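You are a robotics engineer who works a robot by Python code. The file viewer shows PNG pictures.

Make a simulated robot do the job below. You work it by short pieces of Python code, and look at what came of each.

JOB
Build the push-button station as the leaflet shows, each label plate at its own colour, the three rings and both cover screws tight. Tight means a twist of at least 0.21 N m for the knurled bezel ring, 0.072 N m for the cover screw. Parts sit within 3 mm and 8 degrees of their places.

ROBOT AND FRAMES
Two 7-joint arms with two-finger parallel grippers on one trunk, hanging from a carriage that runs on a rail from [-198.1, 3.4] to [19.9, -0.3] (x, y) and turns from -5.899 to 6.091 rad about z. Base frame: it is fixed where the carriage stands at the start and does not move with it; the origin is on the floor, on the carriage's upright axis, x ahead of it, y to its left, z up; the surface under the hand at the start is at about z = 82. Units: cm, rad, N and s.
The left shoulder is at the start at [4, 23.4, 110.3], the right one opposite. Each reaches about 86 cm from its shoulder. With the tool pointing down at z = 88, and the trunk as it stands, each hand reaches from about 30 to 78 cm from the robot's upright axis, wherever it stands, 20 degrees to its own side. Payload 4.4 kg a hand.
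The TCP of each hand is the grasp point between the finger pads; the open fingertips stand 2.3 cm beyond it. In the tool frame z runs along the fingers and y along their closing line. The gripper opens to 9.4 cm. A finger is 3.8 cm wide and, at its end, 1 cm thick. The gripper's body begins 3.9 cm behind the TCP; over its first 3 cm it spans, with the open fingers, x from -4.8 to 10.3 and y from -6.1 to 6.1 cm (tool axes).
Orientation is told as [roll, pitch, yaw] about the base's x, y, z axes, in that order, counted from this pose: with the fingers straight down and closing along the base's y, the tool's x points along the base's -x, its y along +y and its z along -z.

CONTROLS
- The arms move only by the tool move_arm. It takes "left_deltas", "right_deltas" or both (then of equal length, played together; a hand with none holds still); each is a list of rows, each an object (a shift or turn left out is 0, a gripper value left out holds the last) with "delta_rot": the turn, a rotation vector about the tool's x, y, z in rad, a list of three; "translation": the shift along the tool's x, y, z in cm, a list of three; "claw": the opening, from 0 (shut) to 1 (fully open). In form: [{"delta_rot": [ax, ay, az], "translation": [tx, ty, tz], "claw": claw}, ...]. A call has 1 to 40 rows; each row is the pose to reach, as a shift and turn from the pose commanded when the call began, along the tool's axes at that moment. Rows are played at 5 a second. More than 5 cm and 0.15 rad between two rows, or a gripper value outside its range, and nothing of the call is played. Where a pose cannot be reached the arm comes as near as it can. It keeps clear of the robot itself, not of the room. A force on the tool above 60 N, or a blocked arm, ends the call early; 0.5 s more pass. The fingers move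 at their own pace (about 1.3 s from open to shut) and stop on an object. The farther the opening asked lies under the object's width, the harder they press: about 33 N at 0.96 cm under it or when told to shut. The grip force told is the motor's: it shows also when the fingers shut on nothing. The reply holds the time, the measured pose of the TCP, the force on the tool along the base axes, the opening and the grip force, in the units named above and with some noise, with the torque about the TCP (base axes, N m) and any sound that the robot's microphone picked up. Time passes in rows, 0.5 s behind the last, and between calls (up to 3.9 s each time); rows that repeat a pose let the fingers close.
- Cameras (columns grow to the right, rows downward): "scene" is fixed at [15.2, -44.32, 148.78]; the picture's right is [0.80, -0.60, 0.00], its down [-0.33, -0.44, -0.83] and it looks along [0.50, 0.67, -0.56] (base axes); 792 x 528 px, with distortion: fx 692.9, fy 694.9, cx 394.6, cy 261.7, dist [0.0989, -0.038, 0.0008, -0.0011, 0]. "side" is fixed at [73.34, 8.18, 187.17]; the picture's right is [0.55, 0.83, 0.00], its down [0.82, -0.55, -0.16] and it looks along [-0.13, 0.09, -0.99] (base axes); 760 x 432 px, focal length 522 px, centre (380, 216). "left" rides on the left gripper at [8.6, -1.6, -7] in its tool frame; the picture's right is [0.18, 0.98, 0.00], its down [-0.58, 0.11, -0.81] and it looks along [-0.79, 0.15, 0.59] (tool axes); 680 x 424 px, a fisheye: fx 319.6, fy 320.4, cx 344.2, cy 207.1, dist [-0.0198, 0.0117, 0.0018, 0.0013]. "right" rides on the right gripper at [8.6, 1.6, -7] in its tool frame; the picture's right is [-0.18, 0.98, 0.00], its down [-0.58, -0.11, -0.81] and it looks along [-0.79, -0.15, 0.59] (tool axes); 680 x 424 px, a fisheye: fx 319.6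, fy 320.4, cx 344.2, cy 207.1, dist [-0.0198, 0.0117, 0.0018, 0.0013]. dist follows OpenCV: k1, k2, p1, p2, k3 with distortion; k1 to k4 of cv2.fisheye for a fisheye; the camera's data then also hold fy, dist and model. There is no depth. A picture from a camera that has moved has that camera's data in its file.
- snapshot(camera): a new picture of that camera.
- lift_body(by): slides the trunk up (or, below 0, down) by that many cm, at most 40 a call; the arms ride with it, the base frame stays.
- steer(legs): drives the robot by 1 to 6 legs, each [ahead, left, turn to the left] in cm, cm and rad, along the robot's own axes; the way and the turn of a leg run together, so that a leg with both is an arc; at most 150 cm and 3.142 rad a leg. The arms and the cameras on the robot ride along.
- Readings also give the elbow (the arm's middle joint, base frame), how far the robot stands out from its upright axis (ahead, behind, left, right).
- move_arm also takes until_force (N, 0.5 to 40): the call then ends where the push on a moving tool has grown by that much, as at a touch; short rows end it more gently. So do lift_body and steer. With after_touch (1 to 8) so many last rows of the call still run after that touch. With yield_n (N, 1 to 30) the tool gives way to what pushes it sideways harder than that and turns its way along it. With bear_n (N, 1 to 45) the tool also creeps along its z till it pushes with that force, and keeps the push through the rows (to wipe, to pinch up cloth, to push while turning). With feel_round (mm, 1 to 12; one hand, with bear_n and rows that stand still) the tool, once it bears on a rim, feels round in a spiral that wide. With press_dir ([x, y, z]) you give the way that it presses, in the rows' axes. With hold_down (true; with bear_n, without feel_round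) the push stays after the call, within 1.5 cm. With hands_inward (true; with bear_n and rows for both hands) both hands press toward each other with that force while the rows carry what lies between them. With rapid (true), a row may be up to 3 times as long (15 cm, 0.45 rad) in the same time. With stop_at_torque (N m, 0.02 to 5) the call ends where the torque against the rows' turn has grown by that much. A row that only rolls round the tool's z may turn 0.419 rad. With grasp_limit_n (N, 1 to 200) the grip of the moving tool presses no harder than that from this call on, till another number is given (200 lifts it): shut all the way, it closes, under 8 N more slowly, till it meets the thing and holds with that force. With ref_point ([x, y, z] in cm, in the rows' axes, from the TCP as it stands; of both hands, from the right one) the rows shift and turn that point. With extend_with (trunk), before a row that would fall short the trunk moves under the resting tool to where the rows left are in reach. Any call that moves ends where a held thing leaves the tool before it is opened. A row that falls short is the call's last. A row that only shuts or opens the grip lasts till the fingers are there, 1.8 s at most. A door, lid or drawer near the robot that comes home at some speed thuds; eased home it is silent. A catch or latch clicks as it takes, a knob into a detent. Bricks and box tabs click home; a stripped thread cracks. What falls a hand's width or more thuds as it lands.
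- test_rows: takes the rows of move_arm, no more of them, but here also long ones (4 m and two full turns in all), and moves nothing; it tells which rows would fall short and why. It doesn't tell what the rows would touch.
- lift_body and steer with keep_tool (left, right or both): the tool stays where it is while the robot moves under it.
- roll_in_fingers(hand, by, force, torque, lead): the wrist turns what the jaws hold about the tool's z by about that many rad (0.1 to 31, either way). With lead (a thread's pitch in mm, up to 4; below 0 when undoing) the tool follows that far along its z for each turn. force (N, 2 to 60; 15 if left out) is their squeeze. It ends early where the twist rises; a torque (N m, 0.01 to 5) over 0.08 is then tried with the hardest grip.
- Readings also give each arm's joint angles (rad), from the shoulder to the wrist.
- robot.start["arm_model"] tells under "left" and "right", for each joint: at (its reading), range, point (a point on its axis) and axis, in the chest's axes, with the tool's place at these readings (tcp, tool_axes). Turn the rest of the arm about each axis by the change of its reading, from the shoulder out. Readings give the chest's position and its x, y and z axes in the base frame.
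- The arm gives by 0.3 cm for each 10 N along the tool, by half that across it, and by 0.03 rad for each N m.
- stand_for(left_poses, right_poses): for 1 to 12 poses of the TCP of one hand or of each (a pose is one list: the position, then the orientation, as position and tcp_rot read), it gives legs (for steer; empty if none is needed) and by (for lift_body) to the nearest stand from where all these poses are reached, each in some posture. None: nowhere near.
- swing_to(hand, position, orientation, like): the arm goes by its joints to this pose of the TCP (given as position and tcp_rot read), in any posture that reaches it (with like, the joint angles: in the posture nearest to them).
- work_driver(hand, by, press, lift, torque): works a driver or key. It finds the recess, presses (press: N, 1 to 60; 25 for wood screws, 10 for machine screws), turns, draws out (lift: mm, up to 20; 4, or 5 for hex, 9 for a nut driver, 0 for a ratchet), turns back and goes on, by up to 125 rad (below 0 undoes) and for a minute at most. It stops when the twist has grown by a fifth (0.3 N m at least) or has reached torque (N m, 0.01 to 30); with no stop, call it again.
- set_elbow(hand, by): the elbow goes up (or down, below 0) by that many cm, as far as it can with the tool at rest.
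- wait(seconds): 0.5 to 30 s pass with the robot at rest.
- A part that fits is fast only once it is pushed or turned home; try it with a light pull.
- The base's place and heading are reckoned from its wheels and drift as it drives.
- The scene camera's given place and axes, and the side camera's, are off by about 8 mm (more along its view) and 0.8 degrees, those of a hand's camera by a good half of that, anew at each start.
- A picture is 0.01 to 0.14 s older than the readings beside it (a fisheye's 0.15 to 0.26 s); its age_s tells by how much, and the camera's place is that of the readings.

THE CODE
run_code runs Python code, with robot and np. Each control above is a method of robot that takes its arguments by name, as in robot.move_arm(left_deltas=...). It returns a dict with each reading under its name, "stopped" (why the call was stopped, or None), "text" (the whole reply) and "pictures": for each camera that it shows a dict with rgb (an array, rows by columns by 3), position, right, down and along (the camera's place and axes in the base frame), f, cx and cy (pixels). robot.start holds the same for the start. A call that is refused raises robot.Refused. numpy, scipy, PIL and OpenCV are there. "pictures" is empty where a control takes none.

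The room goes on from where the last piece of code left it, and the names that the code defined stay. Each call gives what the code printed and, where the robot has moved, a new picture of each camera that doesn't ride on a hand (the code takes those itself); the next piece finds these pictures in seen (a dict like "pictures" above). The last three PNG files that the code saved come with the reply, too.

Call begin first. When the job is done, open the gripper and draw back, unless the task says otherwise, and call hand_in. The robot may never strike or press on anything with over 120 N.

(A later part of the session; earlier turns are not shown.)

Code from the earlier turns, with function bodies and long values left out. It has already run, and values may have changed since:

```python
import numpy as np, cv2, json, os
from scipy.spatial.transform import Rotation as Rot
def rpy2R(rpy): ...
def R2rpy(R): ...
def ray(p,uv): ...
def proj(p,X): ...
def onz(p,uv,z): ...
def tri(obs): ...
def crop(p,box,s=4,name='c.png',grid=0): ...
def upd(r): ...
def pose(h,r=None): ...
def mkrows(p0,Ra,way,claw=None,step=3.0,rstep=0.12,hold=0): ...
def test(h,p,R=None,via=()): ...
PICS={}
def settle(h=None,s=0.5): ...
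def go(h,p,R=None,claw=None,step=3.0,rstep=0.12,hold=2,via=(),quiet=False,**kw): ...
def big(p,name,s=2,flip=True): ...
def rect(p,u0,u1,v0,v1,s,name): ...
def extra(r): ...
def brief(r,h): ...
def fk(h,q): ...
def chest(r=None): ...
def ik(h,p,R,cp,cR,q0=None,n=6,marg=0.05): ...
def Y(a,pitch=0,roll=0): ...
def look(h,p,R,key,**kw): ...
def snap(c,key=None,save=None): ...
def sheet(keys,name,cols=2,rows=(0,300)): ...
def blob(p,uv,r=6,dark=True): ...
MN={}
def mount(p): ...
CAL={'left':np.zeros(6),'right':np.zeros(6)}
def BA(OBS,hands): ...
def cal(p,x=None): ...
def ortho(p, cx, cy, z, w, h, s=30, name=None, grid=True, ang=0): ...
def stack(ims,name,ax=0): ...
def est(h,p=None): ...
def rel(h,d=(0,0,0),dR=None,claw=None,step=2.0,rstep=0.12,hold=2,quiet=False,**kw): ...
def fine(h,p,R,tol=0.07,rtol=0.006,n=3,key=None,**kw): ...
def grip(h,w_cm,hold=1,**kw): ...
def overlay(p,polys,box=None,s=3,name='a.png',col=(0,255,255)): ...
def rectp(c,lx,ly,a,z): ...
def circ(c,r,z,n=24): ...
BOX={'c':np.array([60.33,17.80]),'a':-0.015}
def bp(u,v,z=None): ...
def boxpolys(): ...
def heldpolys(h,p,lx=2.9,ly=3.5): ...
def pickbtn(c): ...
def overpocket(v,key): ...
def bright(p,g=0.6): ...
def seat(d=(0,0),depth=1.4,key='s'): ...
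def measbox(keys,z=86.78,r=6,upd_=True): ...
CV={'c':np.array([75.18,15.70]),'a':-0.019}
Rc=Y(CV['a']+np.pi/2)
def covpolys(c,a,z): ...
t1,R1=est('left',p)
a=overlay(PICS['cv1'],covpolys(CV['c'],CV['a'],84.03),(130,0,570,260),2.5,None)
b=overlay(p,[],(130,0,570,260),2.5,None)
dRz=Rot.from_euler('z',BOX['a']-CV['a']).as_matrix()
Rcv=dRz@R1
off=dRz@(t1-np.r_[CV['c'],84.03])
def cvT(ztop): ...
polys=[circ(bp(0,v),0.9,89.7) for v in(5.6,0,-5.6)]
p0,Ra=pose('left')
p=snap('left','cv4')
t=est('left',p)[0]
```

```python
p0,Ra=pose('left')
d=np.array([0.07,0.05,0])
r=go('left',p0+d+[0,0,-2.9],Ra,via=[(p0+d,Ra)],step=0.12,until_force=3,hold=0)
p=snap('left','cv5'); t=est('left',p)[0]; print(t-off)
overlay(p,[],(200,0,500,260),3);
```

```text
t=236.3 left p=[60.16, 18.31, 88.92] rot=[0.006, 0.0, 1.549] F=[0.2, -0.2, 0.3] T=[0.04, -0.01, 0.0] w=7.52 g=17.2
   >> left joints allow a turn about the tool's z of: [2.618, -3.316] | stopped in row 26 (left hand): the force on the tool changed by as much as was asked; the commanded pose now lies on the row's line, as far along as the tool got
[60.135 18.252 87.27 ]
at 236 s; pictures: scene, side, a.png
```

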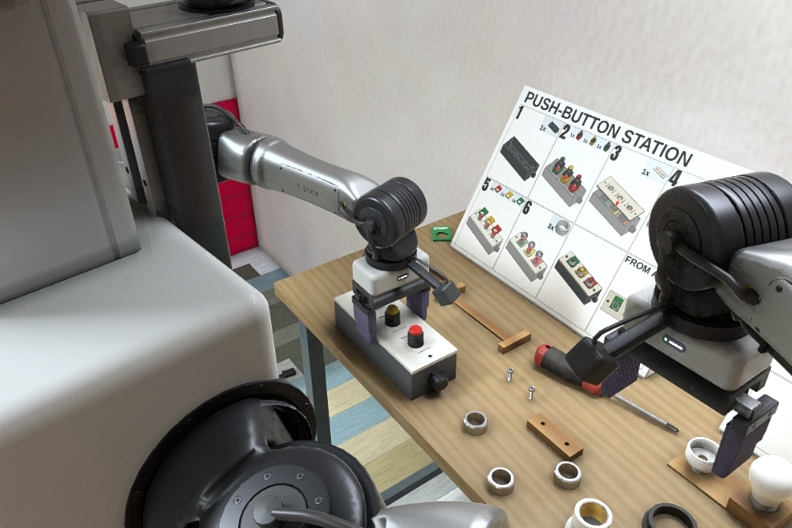

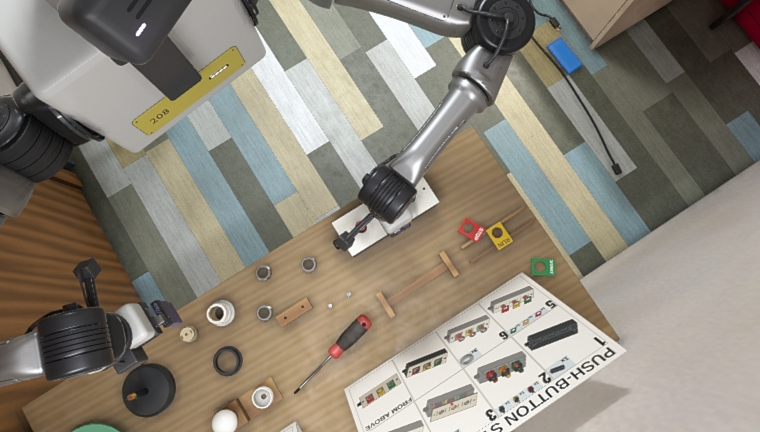

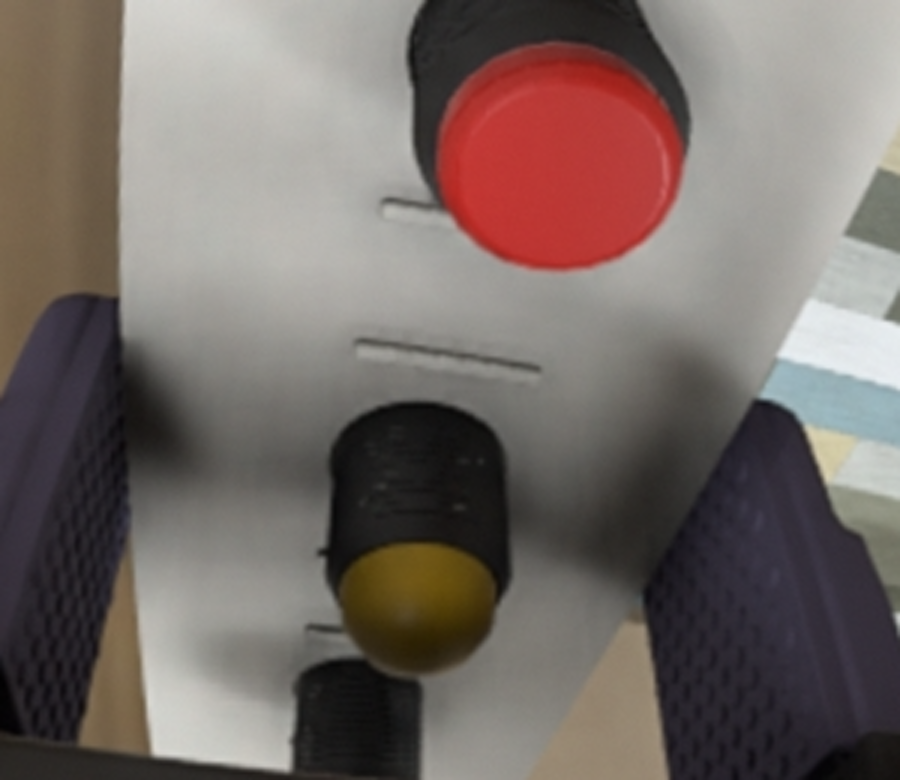

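```python
grip('left',9.4)
rel('left',(0,0,7),step=1.5,quiet=True)
look('left',[59,17.5,97],Y(0.15,0.15),'G1')
look('left',[60,16.5,97],Y(-0.1,0.2),'G2')
measbox(['G1','G2'],z=87.15)
look('left',bp(0.5,-8.0,95.5),Y(0.0,0.3),'G3')
look('left',bp(0.5,10.0,95.5),Y(0.0,0.3),'G4')
ims=[]
for k,v in(('G3',-8.9),('G4',8.9)):
    uv=proj(cal(PICS[k]),bp(0,v,87.15))[0].round().astype(int); print(uv)
    x0,y0=uv[0]-40,max(0,uv[1]-30); ims.append(crop(bright(PICS[k]),(x0,y0,x0+80,y0+60),8,None))
stack(ims,'b.png',1)
overlay(PICS['G1'],covpolys(BOX['c'],BOX['a'],87.15),(120,0,580,220),3,'a.png');
```

```text
t=237.5 left p=[60.16, 18.31, 88.92] rot=[0.006, 0.0, 1.549] F=[0.2, -0.3, 0.0] T=[-0.01, 0.0, -0.02] w=9.37 g=0.0 mF=[0.02, -0.02, -0.06]
   >> left joints allow a turn about the tool's z of: [2.618, -3.316]
G1 [60.238 17.968] -0.0249 len 17.82
G2 [60.259 18.004] -0.0265 len 17.9
[315  99]
[317  95]
at 249 s; pictures: scene, side, b.png, a.png
```

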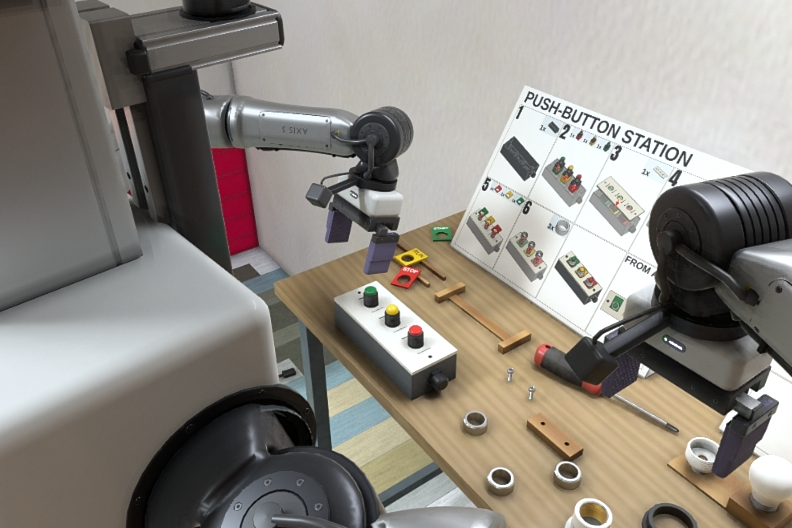

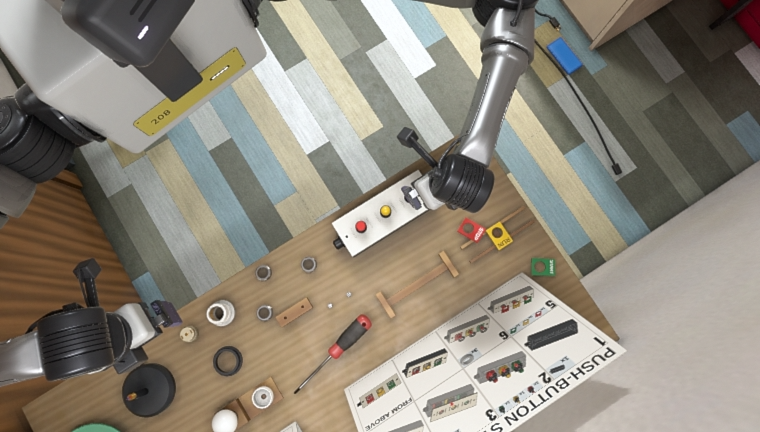

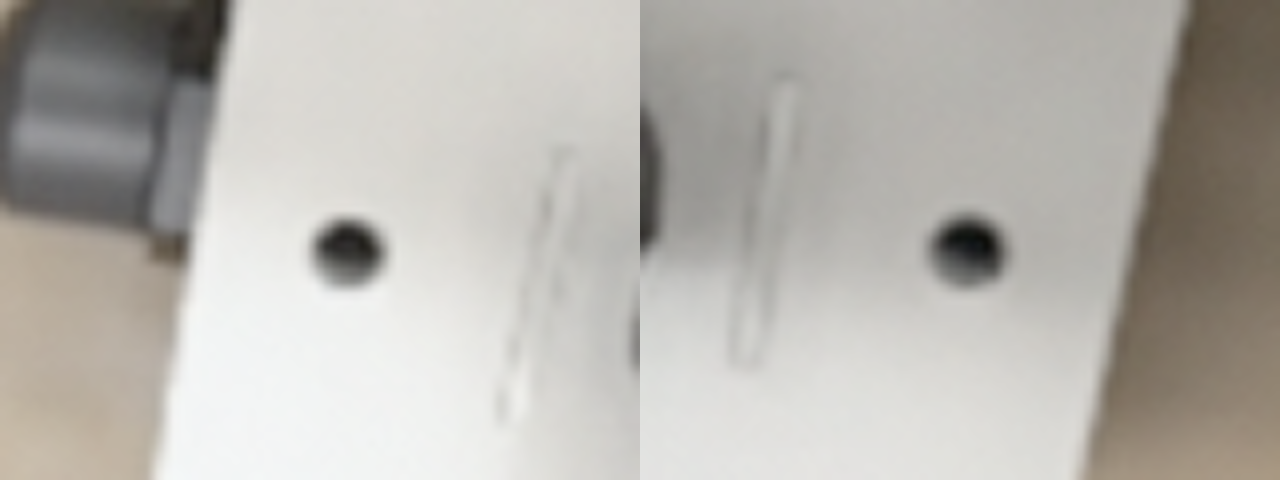

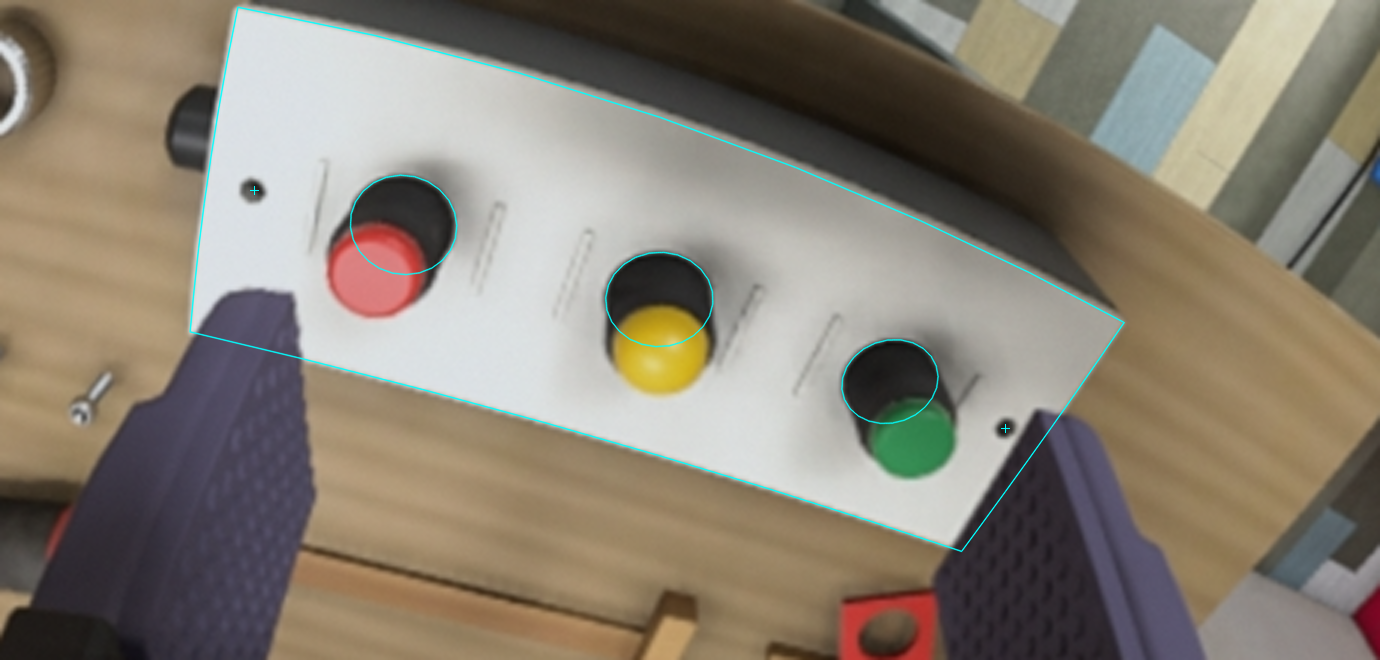

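```python
S1,e=tri([(cal(PICS['B0']),(266,57)),(cal(PICS['C0']),(400,90)),(cal(PICS['C4']),(376,121)),(cal(PICS['C3']),(284,143))]); print(S1,e)
S2,e=tri([(cal(PICS['B0']),(205,51)),(cal(PICS['C0']),(337,96)),(cal(PICS['C4']),(379,159)),(cal(PICS['C3']),(264,170))]); print(S2,e)
go('right',[58,-30,108],Y(0),quiet=True)
look('left',[68.5,1.5,89.5],Y(0),'H0',via=[([66,6,97],Y(0))])
look('left',[68.5,-1.0,90.5],Y(1.57),'H1',via=[([68.5,0,94],Y(0.8))])
look('left',[76,-7,92],Y(0.0),'H2',via=[([68.5,-3,95],Y(0.5))])
crop(PICS['H0'],(230,40,430,180),6,'a.png',10)
crop(PICS['H1'],(260,40,420,220),6,'b.png',10)
crop(PICS['H2'],(100,0,600,220),2.7,'c.png',20);
```

```text
[69.341  3.364 84.046] [array([ 0.7, -1.2]), array([ 0.1, -0.8]), array([0.3, 0.3]), array([0.7, 1.2])]
[69.182 -0.872 83.98 ] [array([ 0.4, -1.8]), array([ 0.8, -0.8]), array([1. , 0.2]), array([0.2, 1.2])]
at 261 s; pictures: scene, side, a.png, b.png, c.png
```

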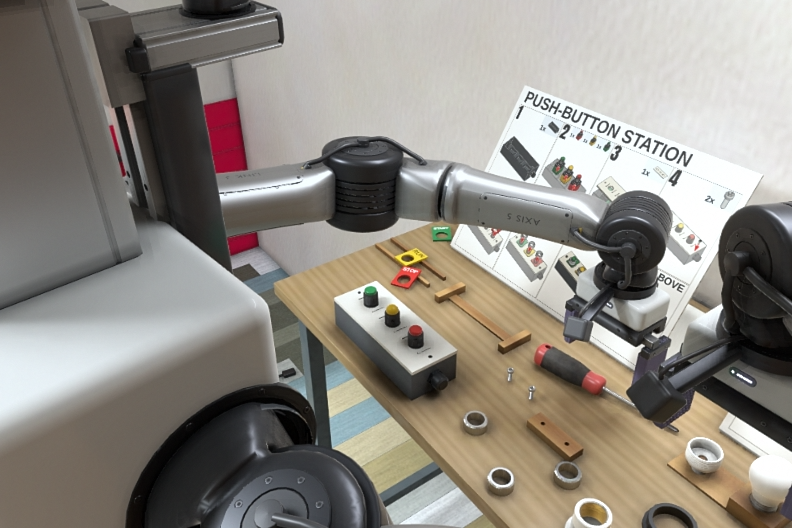

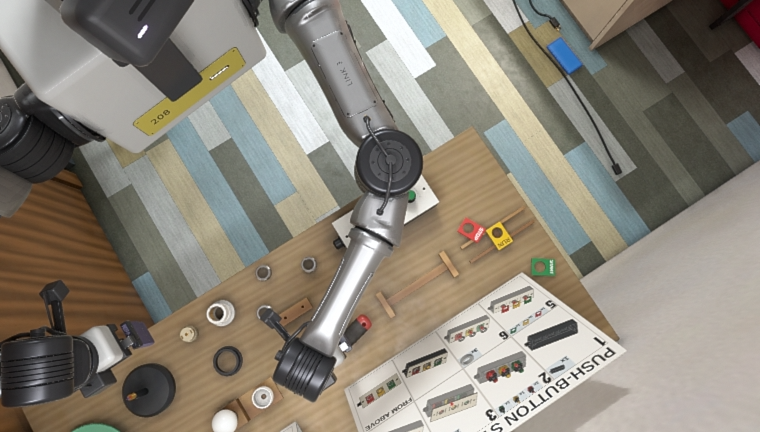

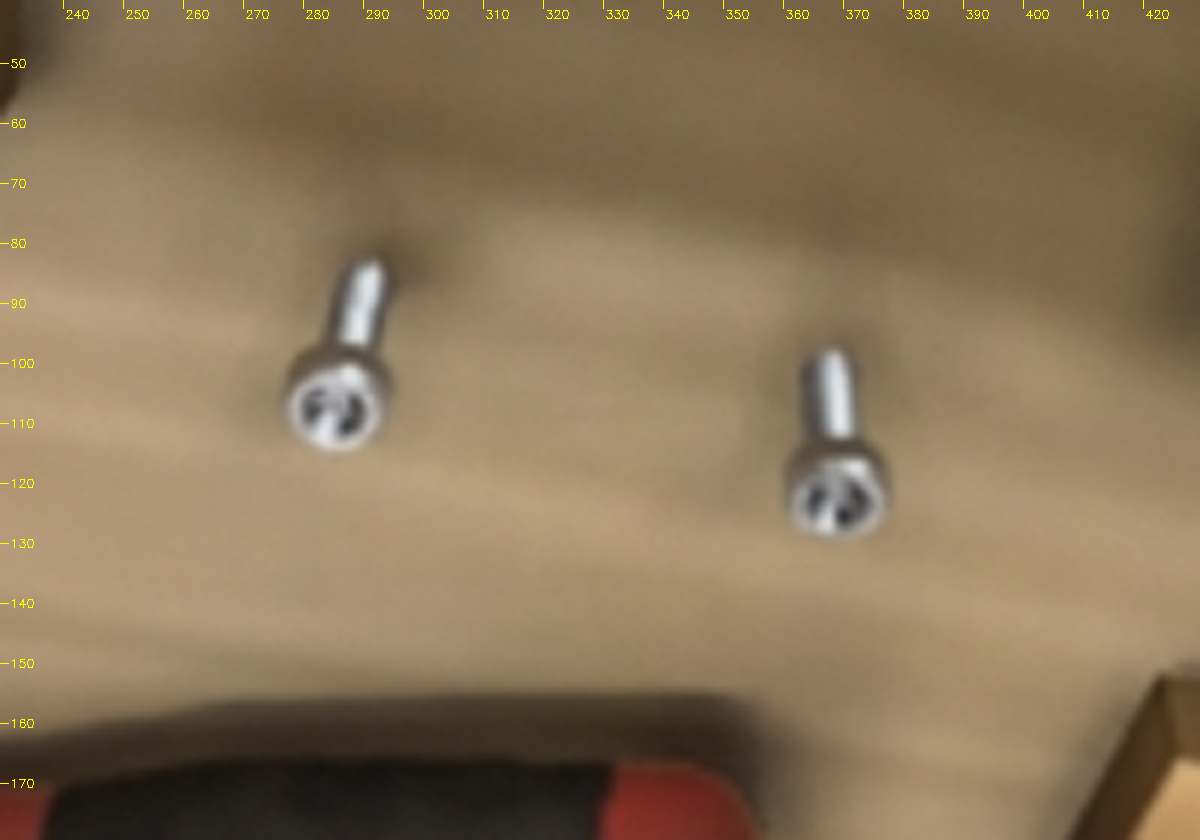

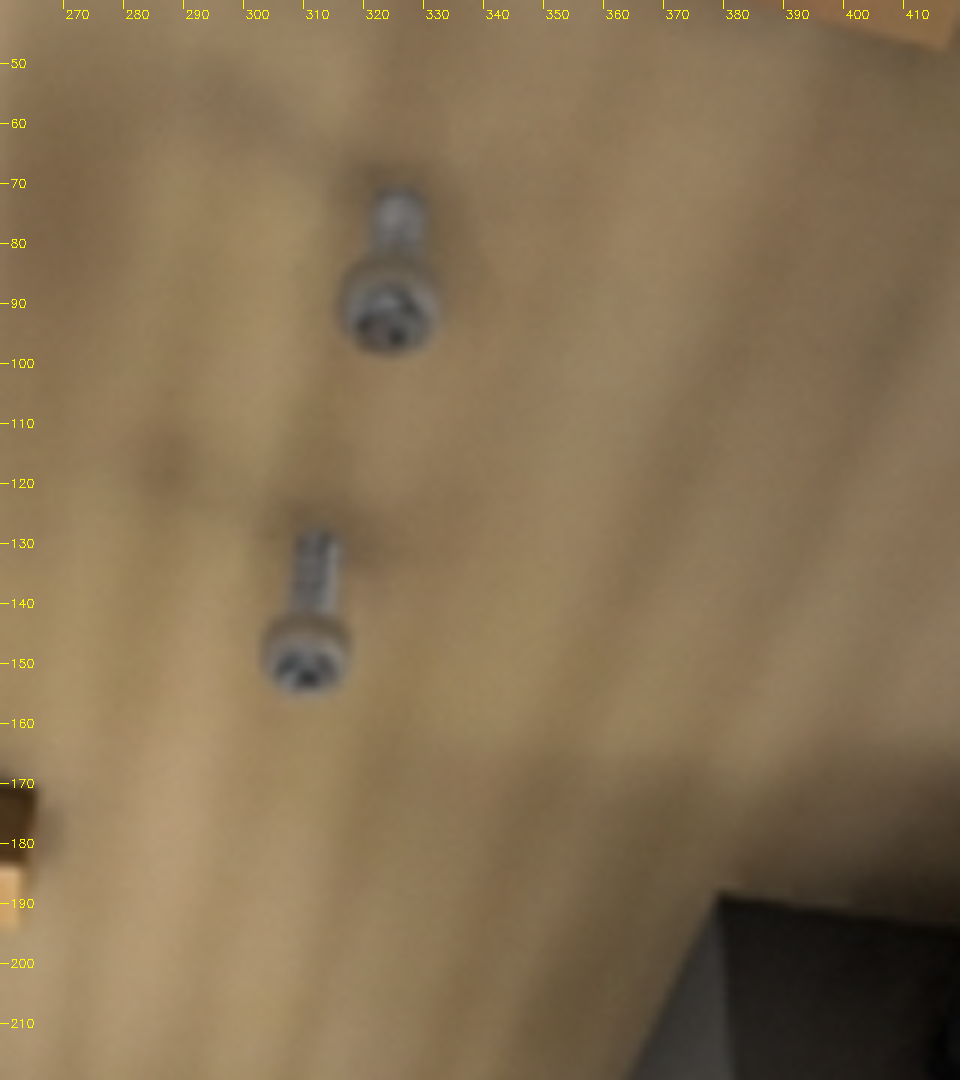

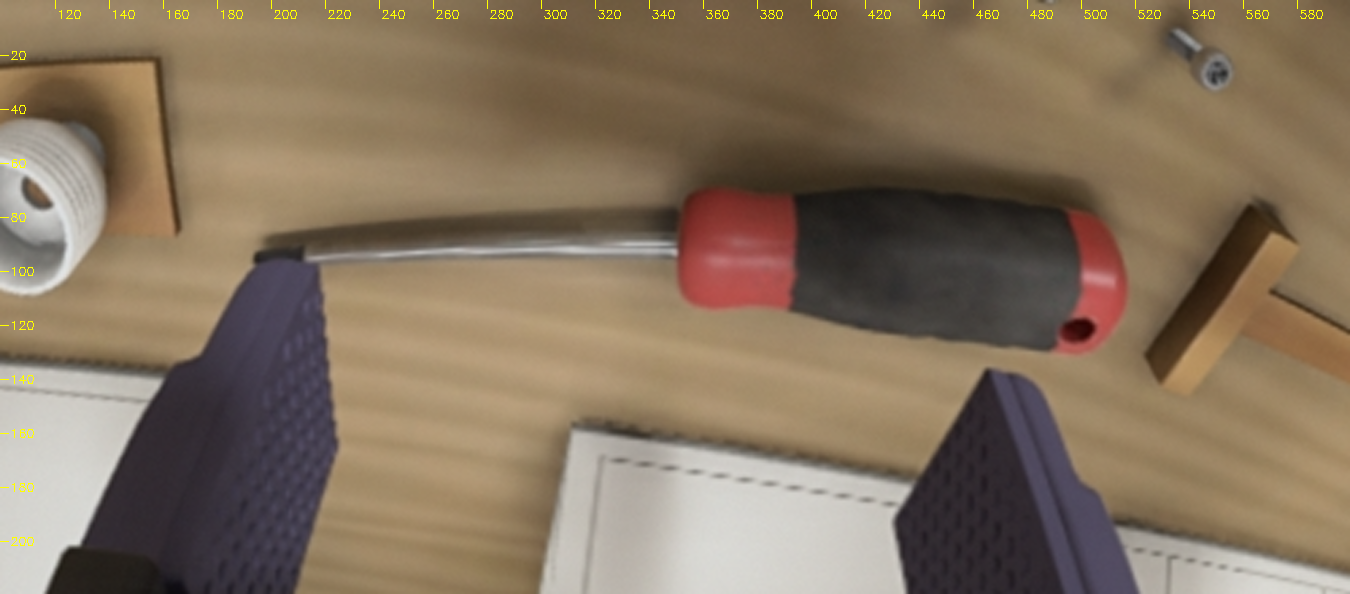

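```python
H0,H1=cal(PICS['H0']),cal(PICS['H1'])
for n,a,b in(('S1top',(369,123),(310.5,151)),('S2top',(285.3,108),(324.2,93)),('S1foot',(367.7,101),(312.5,131)),('S2foot',(290.5,86.5),(325.7,74.5))):
    print(n,*tri([(H0,a),(H1,b)]))
S1=tri([(H0,(369,123)),(H1,(310.5,151))])[0]; S2=tri([(H0,(285.3,108)),(H1,(324.2,93))])[0]
Rs=Y(BOX['a'])
go('left',[S1[0],S1[1],92],Rs,claw=0.24,via=[([72,-3,95],Y(0))],quiet=True)
go('left',[S1[0],S1[1],87.3],Rs,step=1.2,quiet=True)
p=fine('left',[S1[0],S1[1],87.2],Rs,n=2,tol=0.1,rtol=0.006,key='s0')
def tool_line(h,p,z0,z1,xy=(0,0)):
    t,R=est(h,p); return [t+R@np.array([xy[0],xy[1],z]) for z in(z0,z1)]
overlay(p,[tool_line('left',p,2.3,5.2),circ(S1,0.4,S1[2]),circ(S1,0.2,82.03)],(270,60,400,190),7);
```

```text
S1top [69.281  3.257 84.232] [array([-0.3, -0.5]), array([-0.3,  0.4])]
S2top [69.103 -0.905 84.241] [array([-0.3, -0.5]), array([-0.4,  0.4])]
S1foot [69.28   3.307 82.324] [array([-0. , -0.1]), array([-0.1,  0.1])]
S2foot [69.105 -0.891 82.307] [array([-0.1, -0.2]), array([-0.2,  0.2])]
fine 2 err [ 0.039 -0.045  0.057] [ 0.005  0.002 -0.004]
at 266 s; pictures: scene, side, a.png
```

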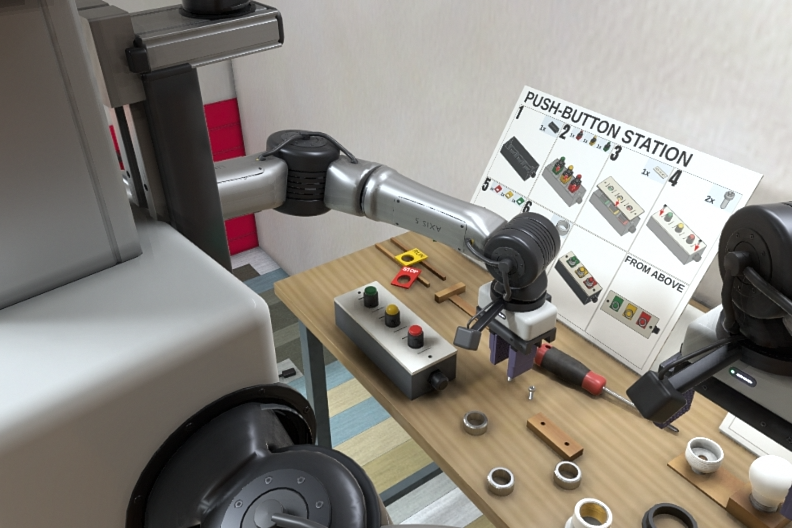

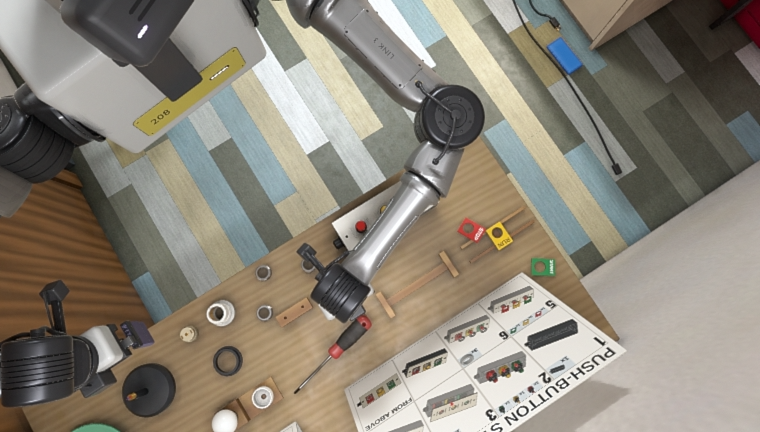

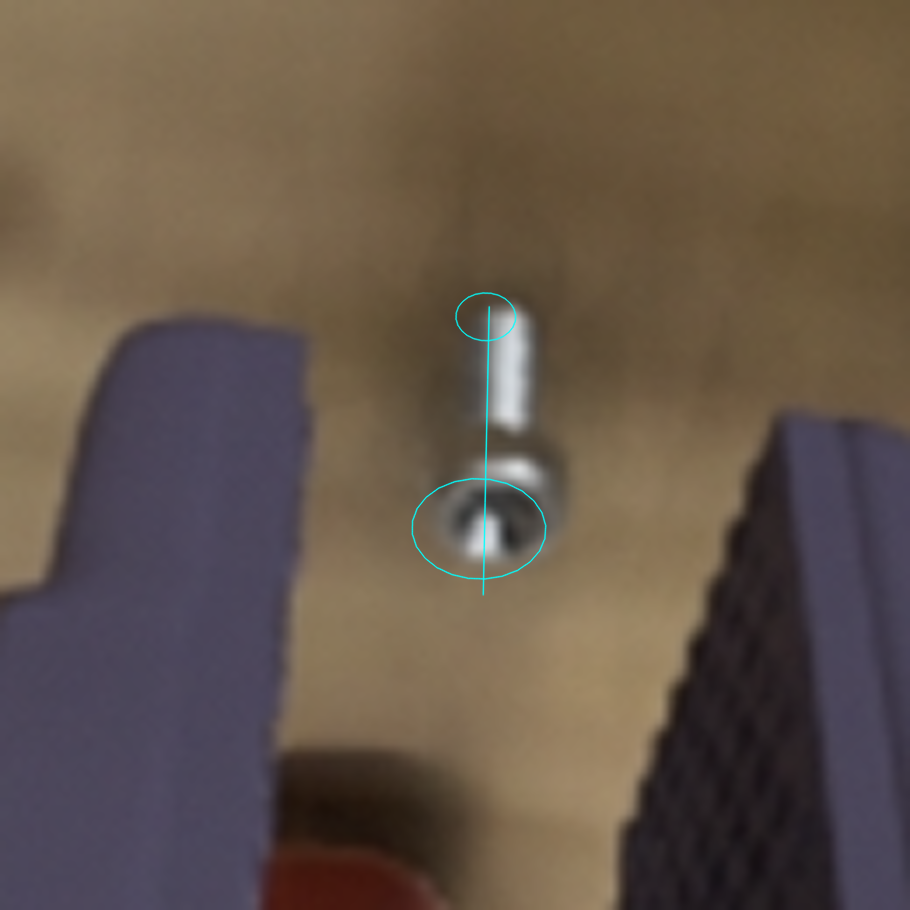

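```python
def toolcam(h):
    p=dict(PICS['A1' if h=='left' else 'C0']); x=CAL[h]
    M=MN[h][1]@Rot.from_rotvec(x[3:6]).as_matrix()
    q={k:p[k] for k in('f','fy','cx','cy','dist','model')}; q['position']=MN[h][0]+x[:3]; q['right'],q['down'],q['along']=M.T; return q
TL,TR=toolcam('left'),toolcam('right')
print(onz(TL,[(313.1,108.1),(380.9,118.4)],2.3))
p0,Ra=pose('left')
go('left',p0+[0,0.06,-1.5],Ra,step=0.3,until_force=3)
p=snap('left','s1'); print(est('left',p)[0])
overlay(bright(p),[tool_line('left',p,1.6,3.7)],(270,60,400,190),7);
```

```text
[[ 1.626 -1.244  2.3  ]
 [ 1.65   1.315  2.3  ]]
t=267.9 left p=[69.04, 3.36, 85.77] rot=[-0.006, -0.002, -0.02] F=[0.3, -1.3, 0.2] T=[-0.02, 0.0, -0.02] w=2.3 g=0.0 mF=[-0.4, 0.23, -0.07]
   >> left joints allow a turn about the tool's z of: [1.047, -5.236]
[69.066  3.319 85.817]
at 268 s; pictures: scene, side, a.png
```

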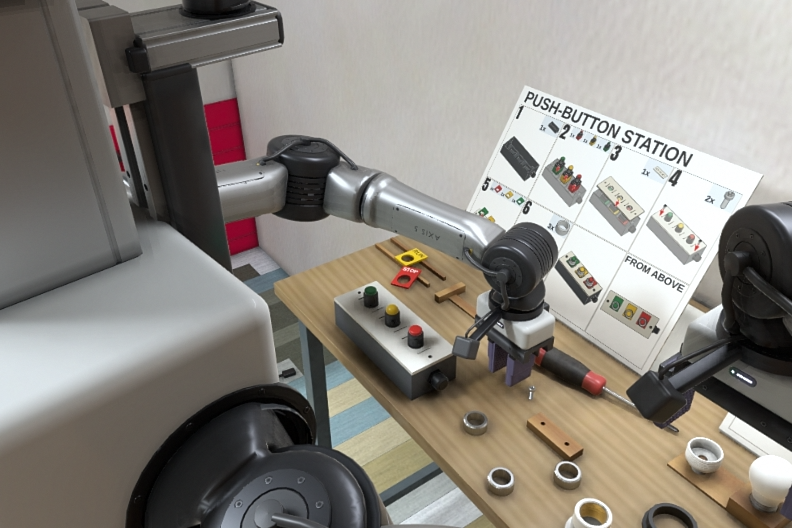

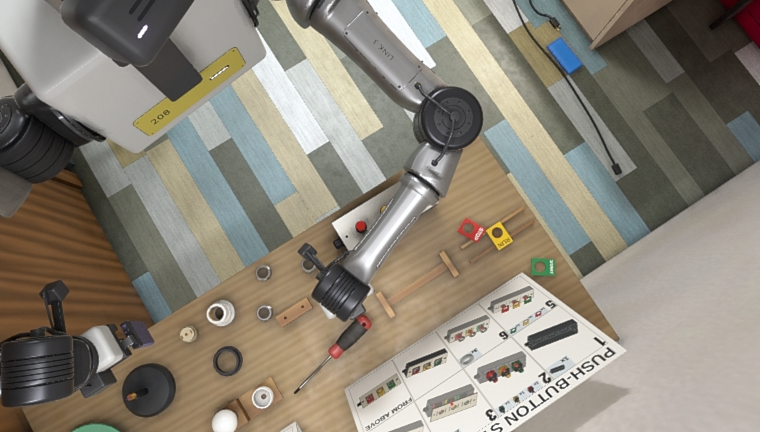

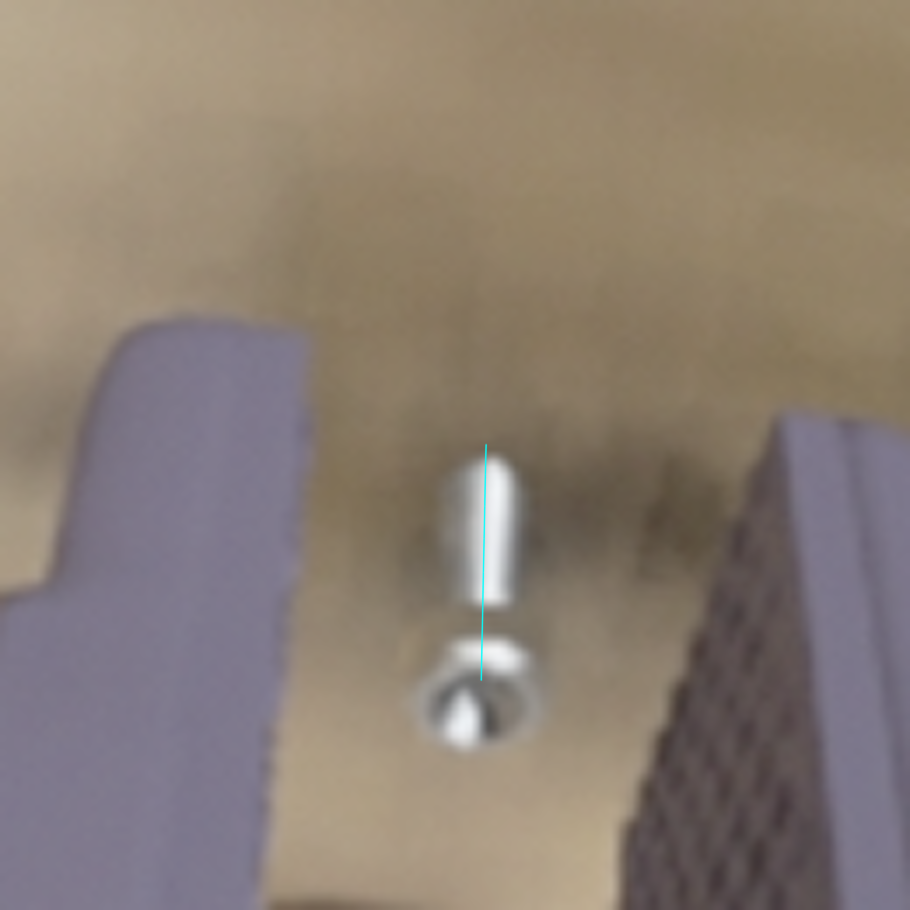

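```python
p0,Ra=pose('left')
go('left',p0+[0.25,0.0,-0.15],Ra,step=0.3,hold=3)
p=snap('left','s2'); print(est('left',p)[0])
a=overlay(bright(p),[tool_line('left',p,1.6,3.7)],(290,90,390,190),6,None)
grip('left',0,grasp_limit_n=7,hold=3)
grip('left',0,grasp_limit_n=20,hold=2)
p=snap('left','s3'); print(est('left',p)[0])
b=overlay(bright(p),[],(290,90,390,190),6,None); stack([a,b],'a.png',1)
```

```text
t=268.8 left p=[69.48, 3.23, 85.57] rot=[-0.006, -0.002, -0.02] F=[0.0, 0.0, 0.4] T=[0.01, 0.01, -0.03] w=2.3 g=0.0 mF=[0.31, 0.4, 0.0]
   >> left joints allow a turn about the tool's z of: [1.047, -5.236]
[69.376  3.217 85.602]
t=271.6 left p=[69.48, 3.23, 85.57] rot=[-0.006, -0.002, -0.02] F=[0.3, -0.1, -0.3] T=[0.02, 0.03, -0.03] w=0.78 g=22.3 mF=[0.02, 0.15, 0.0]
   >> left joints allow a turn about the tool's z of: [1.047, -5.236]
t=272.3 left p=[69.48, 3.23, 85.57] rot=[-0.006, -0.002, -0.02] F=[0.1, -0.3, 0.1] T=[0.0, 0.01, 0.01] w=0.78 g=22.0 mF=[-0.08, 0.4, 0.04]
   >> left joints allow a turn about the tool's z of: [1.047, -5.236]
[69.371  3.217 85.602]
at 272 s; pictures: scene, side, a.png
```

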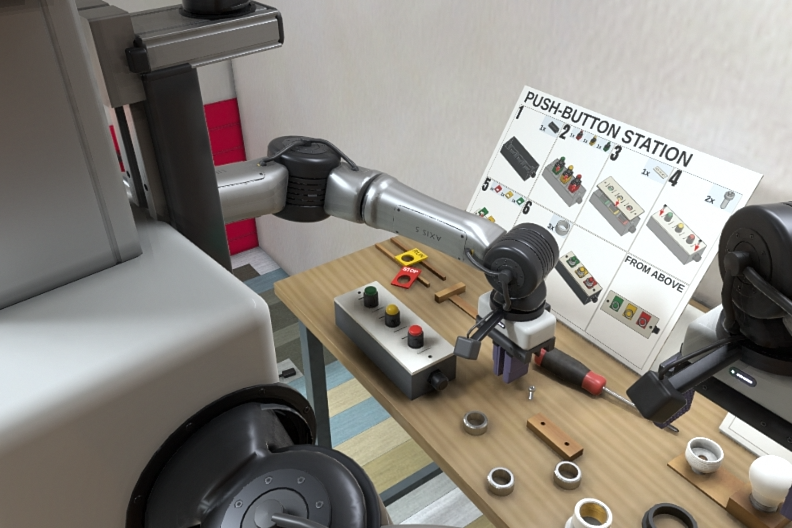

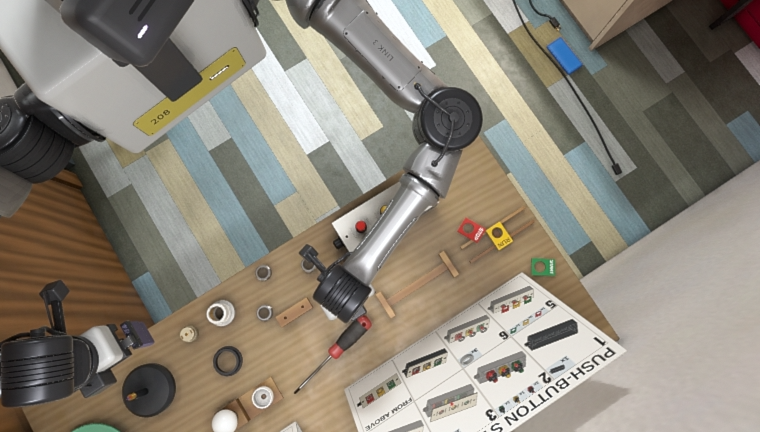

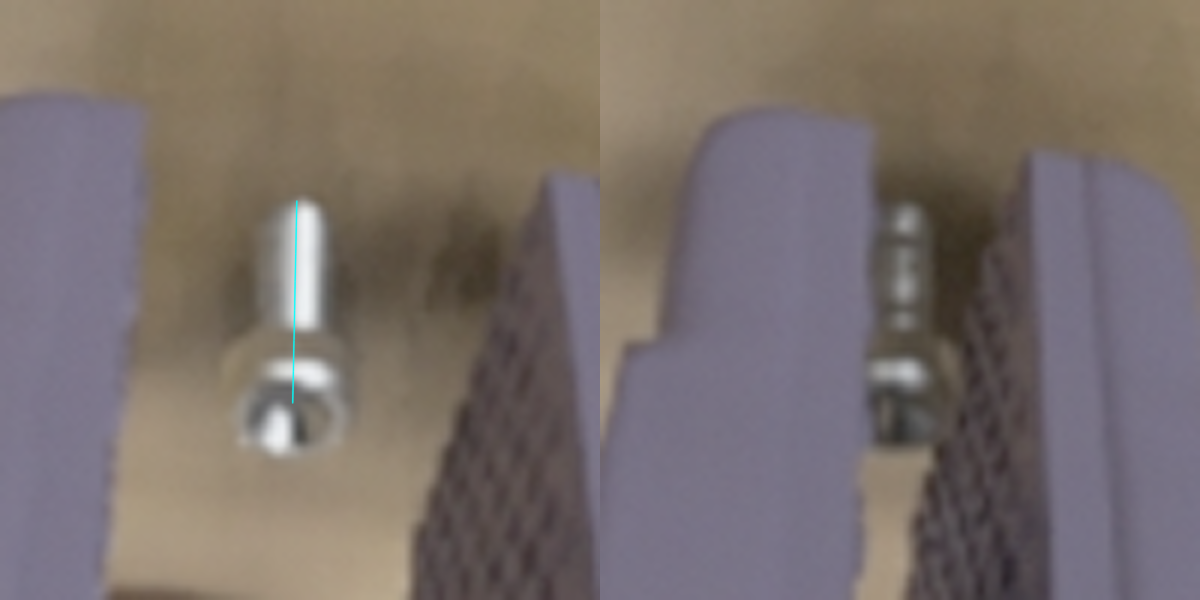

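```python
tS,RS=est('left',PICS['s3'])
tip=onz(TL,[(338.8,126.2)],tS[2]-82.03)[0]; print('tip in tool',tip)
rel('left',(0,0,9.5),step=1.5,quiet=True,hold=0)
def overhole(v,h):
    return bp(0,v,87.18+h)-RS@tip
go('left',overhole(-8.9,4.2),RS,step=2,quiet=True)
go('left',overhole(-8.9,1.2),RS,step=1,until_force=3,quiet=True)
p=fine('left',overhole(-8.9,1.0),RS,n=2,tol=0.1,rtol=0.008,key='s4')
t,R=est('left',p)
overlay(bright(p,0.8),[circ(bp(0,-8.9),0.225,87.18),[t+R@tip,t+R@tip-[0,0,1.0]]],(290,70,390,170),8);
```

```text
tip in tool [-0.082  0.015  3.572]
fine 1 err [-0.03   0.061  0.023] [ 0.001 -0.001 -0.003]
at 278 s; pictures: scene, side, a.png
```

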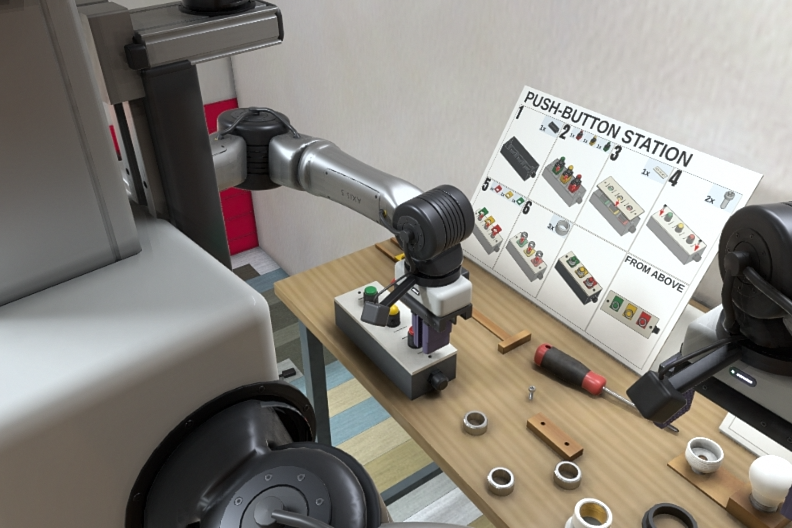

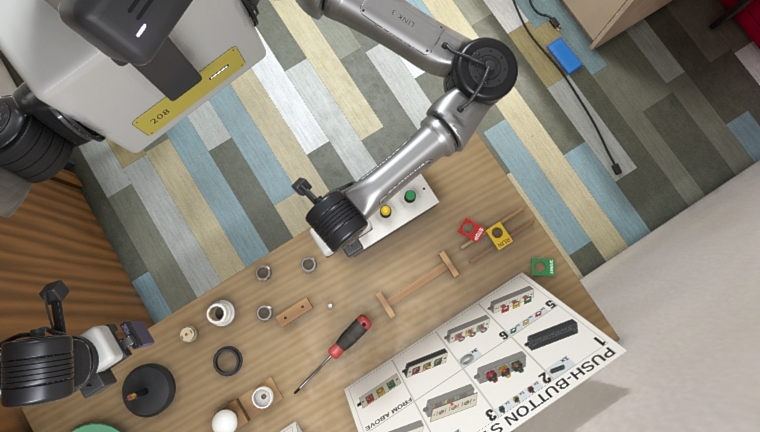

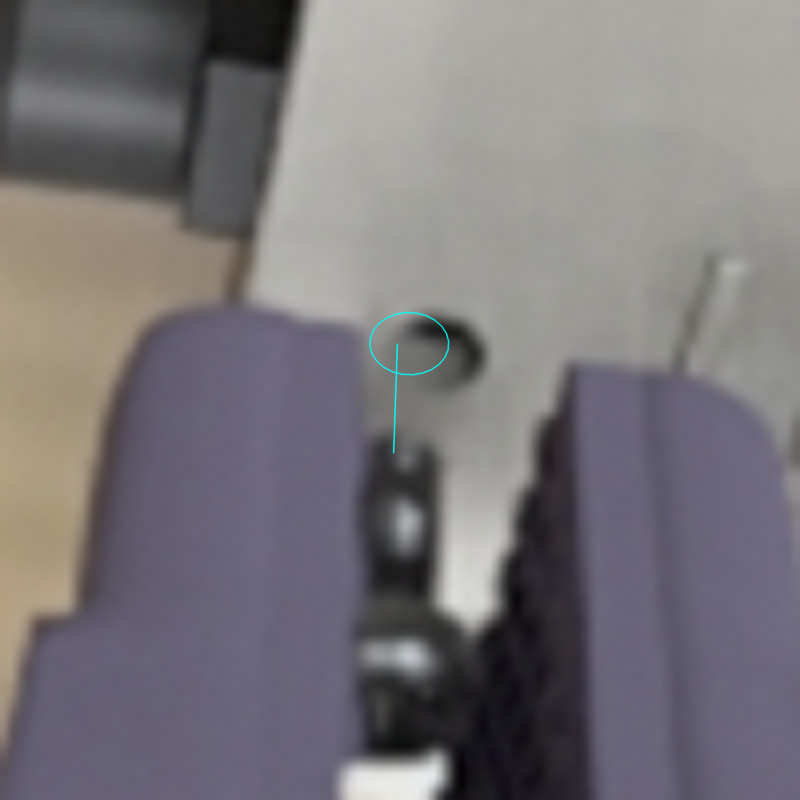

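```python
def hole_err(p,uv,tip,zc=87.18,TC=None,h='left'):
    TC=TC or TL
    t,R=est(h,p); d=R@ray(TC,uv)[0]; c=t+R@TC['position']
    X=c+d*(zc-c[2])/d[2]; T=t+R@tip
    print('hole',X,'tip',T,'diff',X-T); return X-T
tip=onz(TL,[(339.7,126.6)],3.572)[0]; print(tip)
d=hole_err(p,(344.9,113.6),tip)
rel('left',(d[0],d[1],d[2]+0.5),step=0.3,hold=3,until_force=3)
p=snap('left','s5'); t,R=est('left',p); hgt=(t+R@tip)[2]-87.18; print(hgt)
def holeview(p,tip,name='a.png'):
    t,R=est('left',p); T=t+R@tip; hgt=T[2]-87.18
    q=dict(TL); q['rgb']=bright(p,0.8)['rgb']
    c=[R.T@(np.array(v)-t) for v in circ(T,0.225,87.18)]
    overlay(q,[c,[tip]],(310,90,370,150),13,name)
holeview(p,tip)
```

```text
[-0.096  0.057  3.572]
hole [60.046  9.286 87.18 ] tip [60.063  9.067 88.157] diff [-0.018  0.219 -0.977]
t=279.6 left p=[60.03, 9.1, 91.14] rot=[-0.008, -0.001, -0.018] F=[-0.4, -0.4, -0.4] T=[0.0, 0.01, 0.0] w=0.78 g=22.6 mF=[0.13, 0.0, -0.15]
   >> left joints allow a turn about the tool's z of: [1.222, -4.712]
0.5283863454075544
at 280 s; pictures: scene, side, a.png
```

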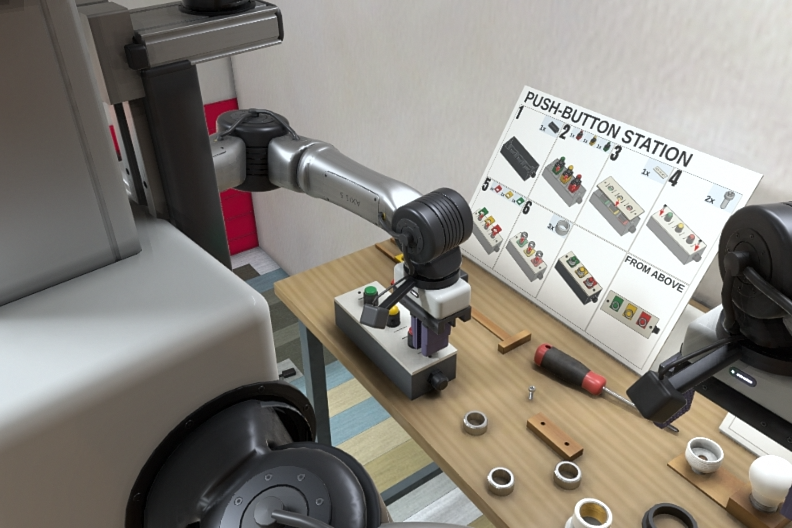

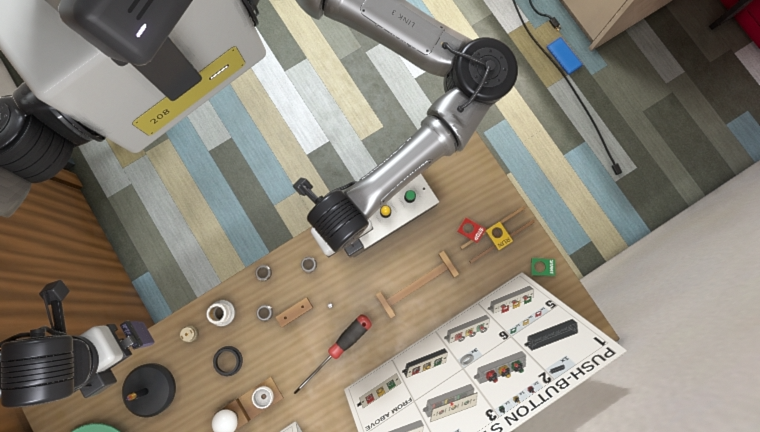

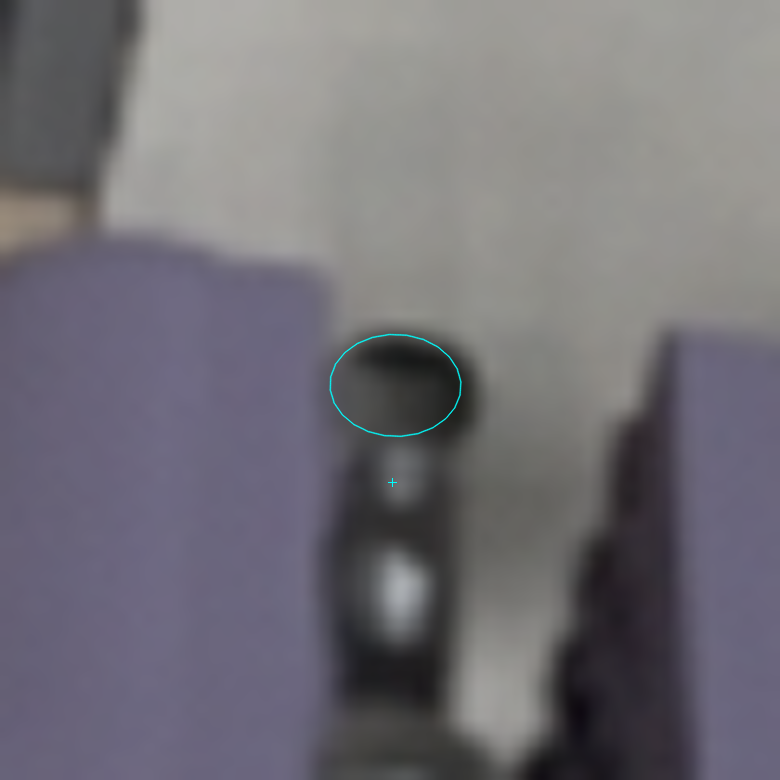

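```python
p0,Ra=pose('left'); d=np.array([0.025,0.035,0])
r=go('left',p0+d+[0,0,-1.75],Ra,via=[(p0+d,Ra)],step=0.08,until_force=2.5,hold=0)
p=snap('left','s6'); t,R=est('left',p); print('tip below cover top',87.18-(t+R@tip)[2])
overlay(bright(p,0.8),[],(290,90,390,190),7);
```

```text
t=284.4 left p=[59.77, 9.29, 89.56] rot=[-0.007, -0.002, -0.017] F=[-0.9, -0.5, 1.5] T=[0.07, 0.02, 0.1] w=0.79 g=22.5
   >> left joints allow a turn about the tool's z of: [1.222, -4.887]
tip below cover top 1.1921821145759708
at 284 s; pictures: scene, side, a.png
```

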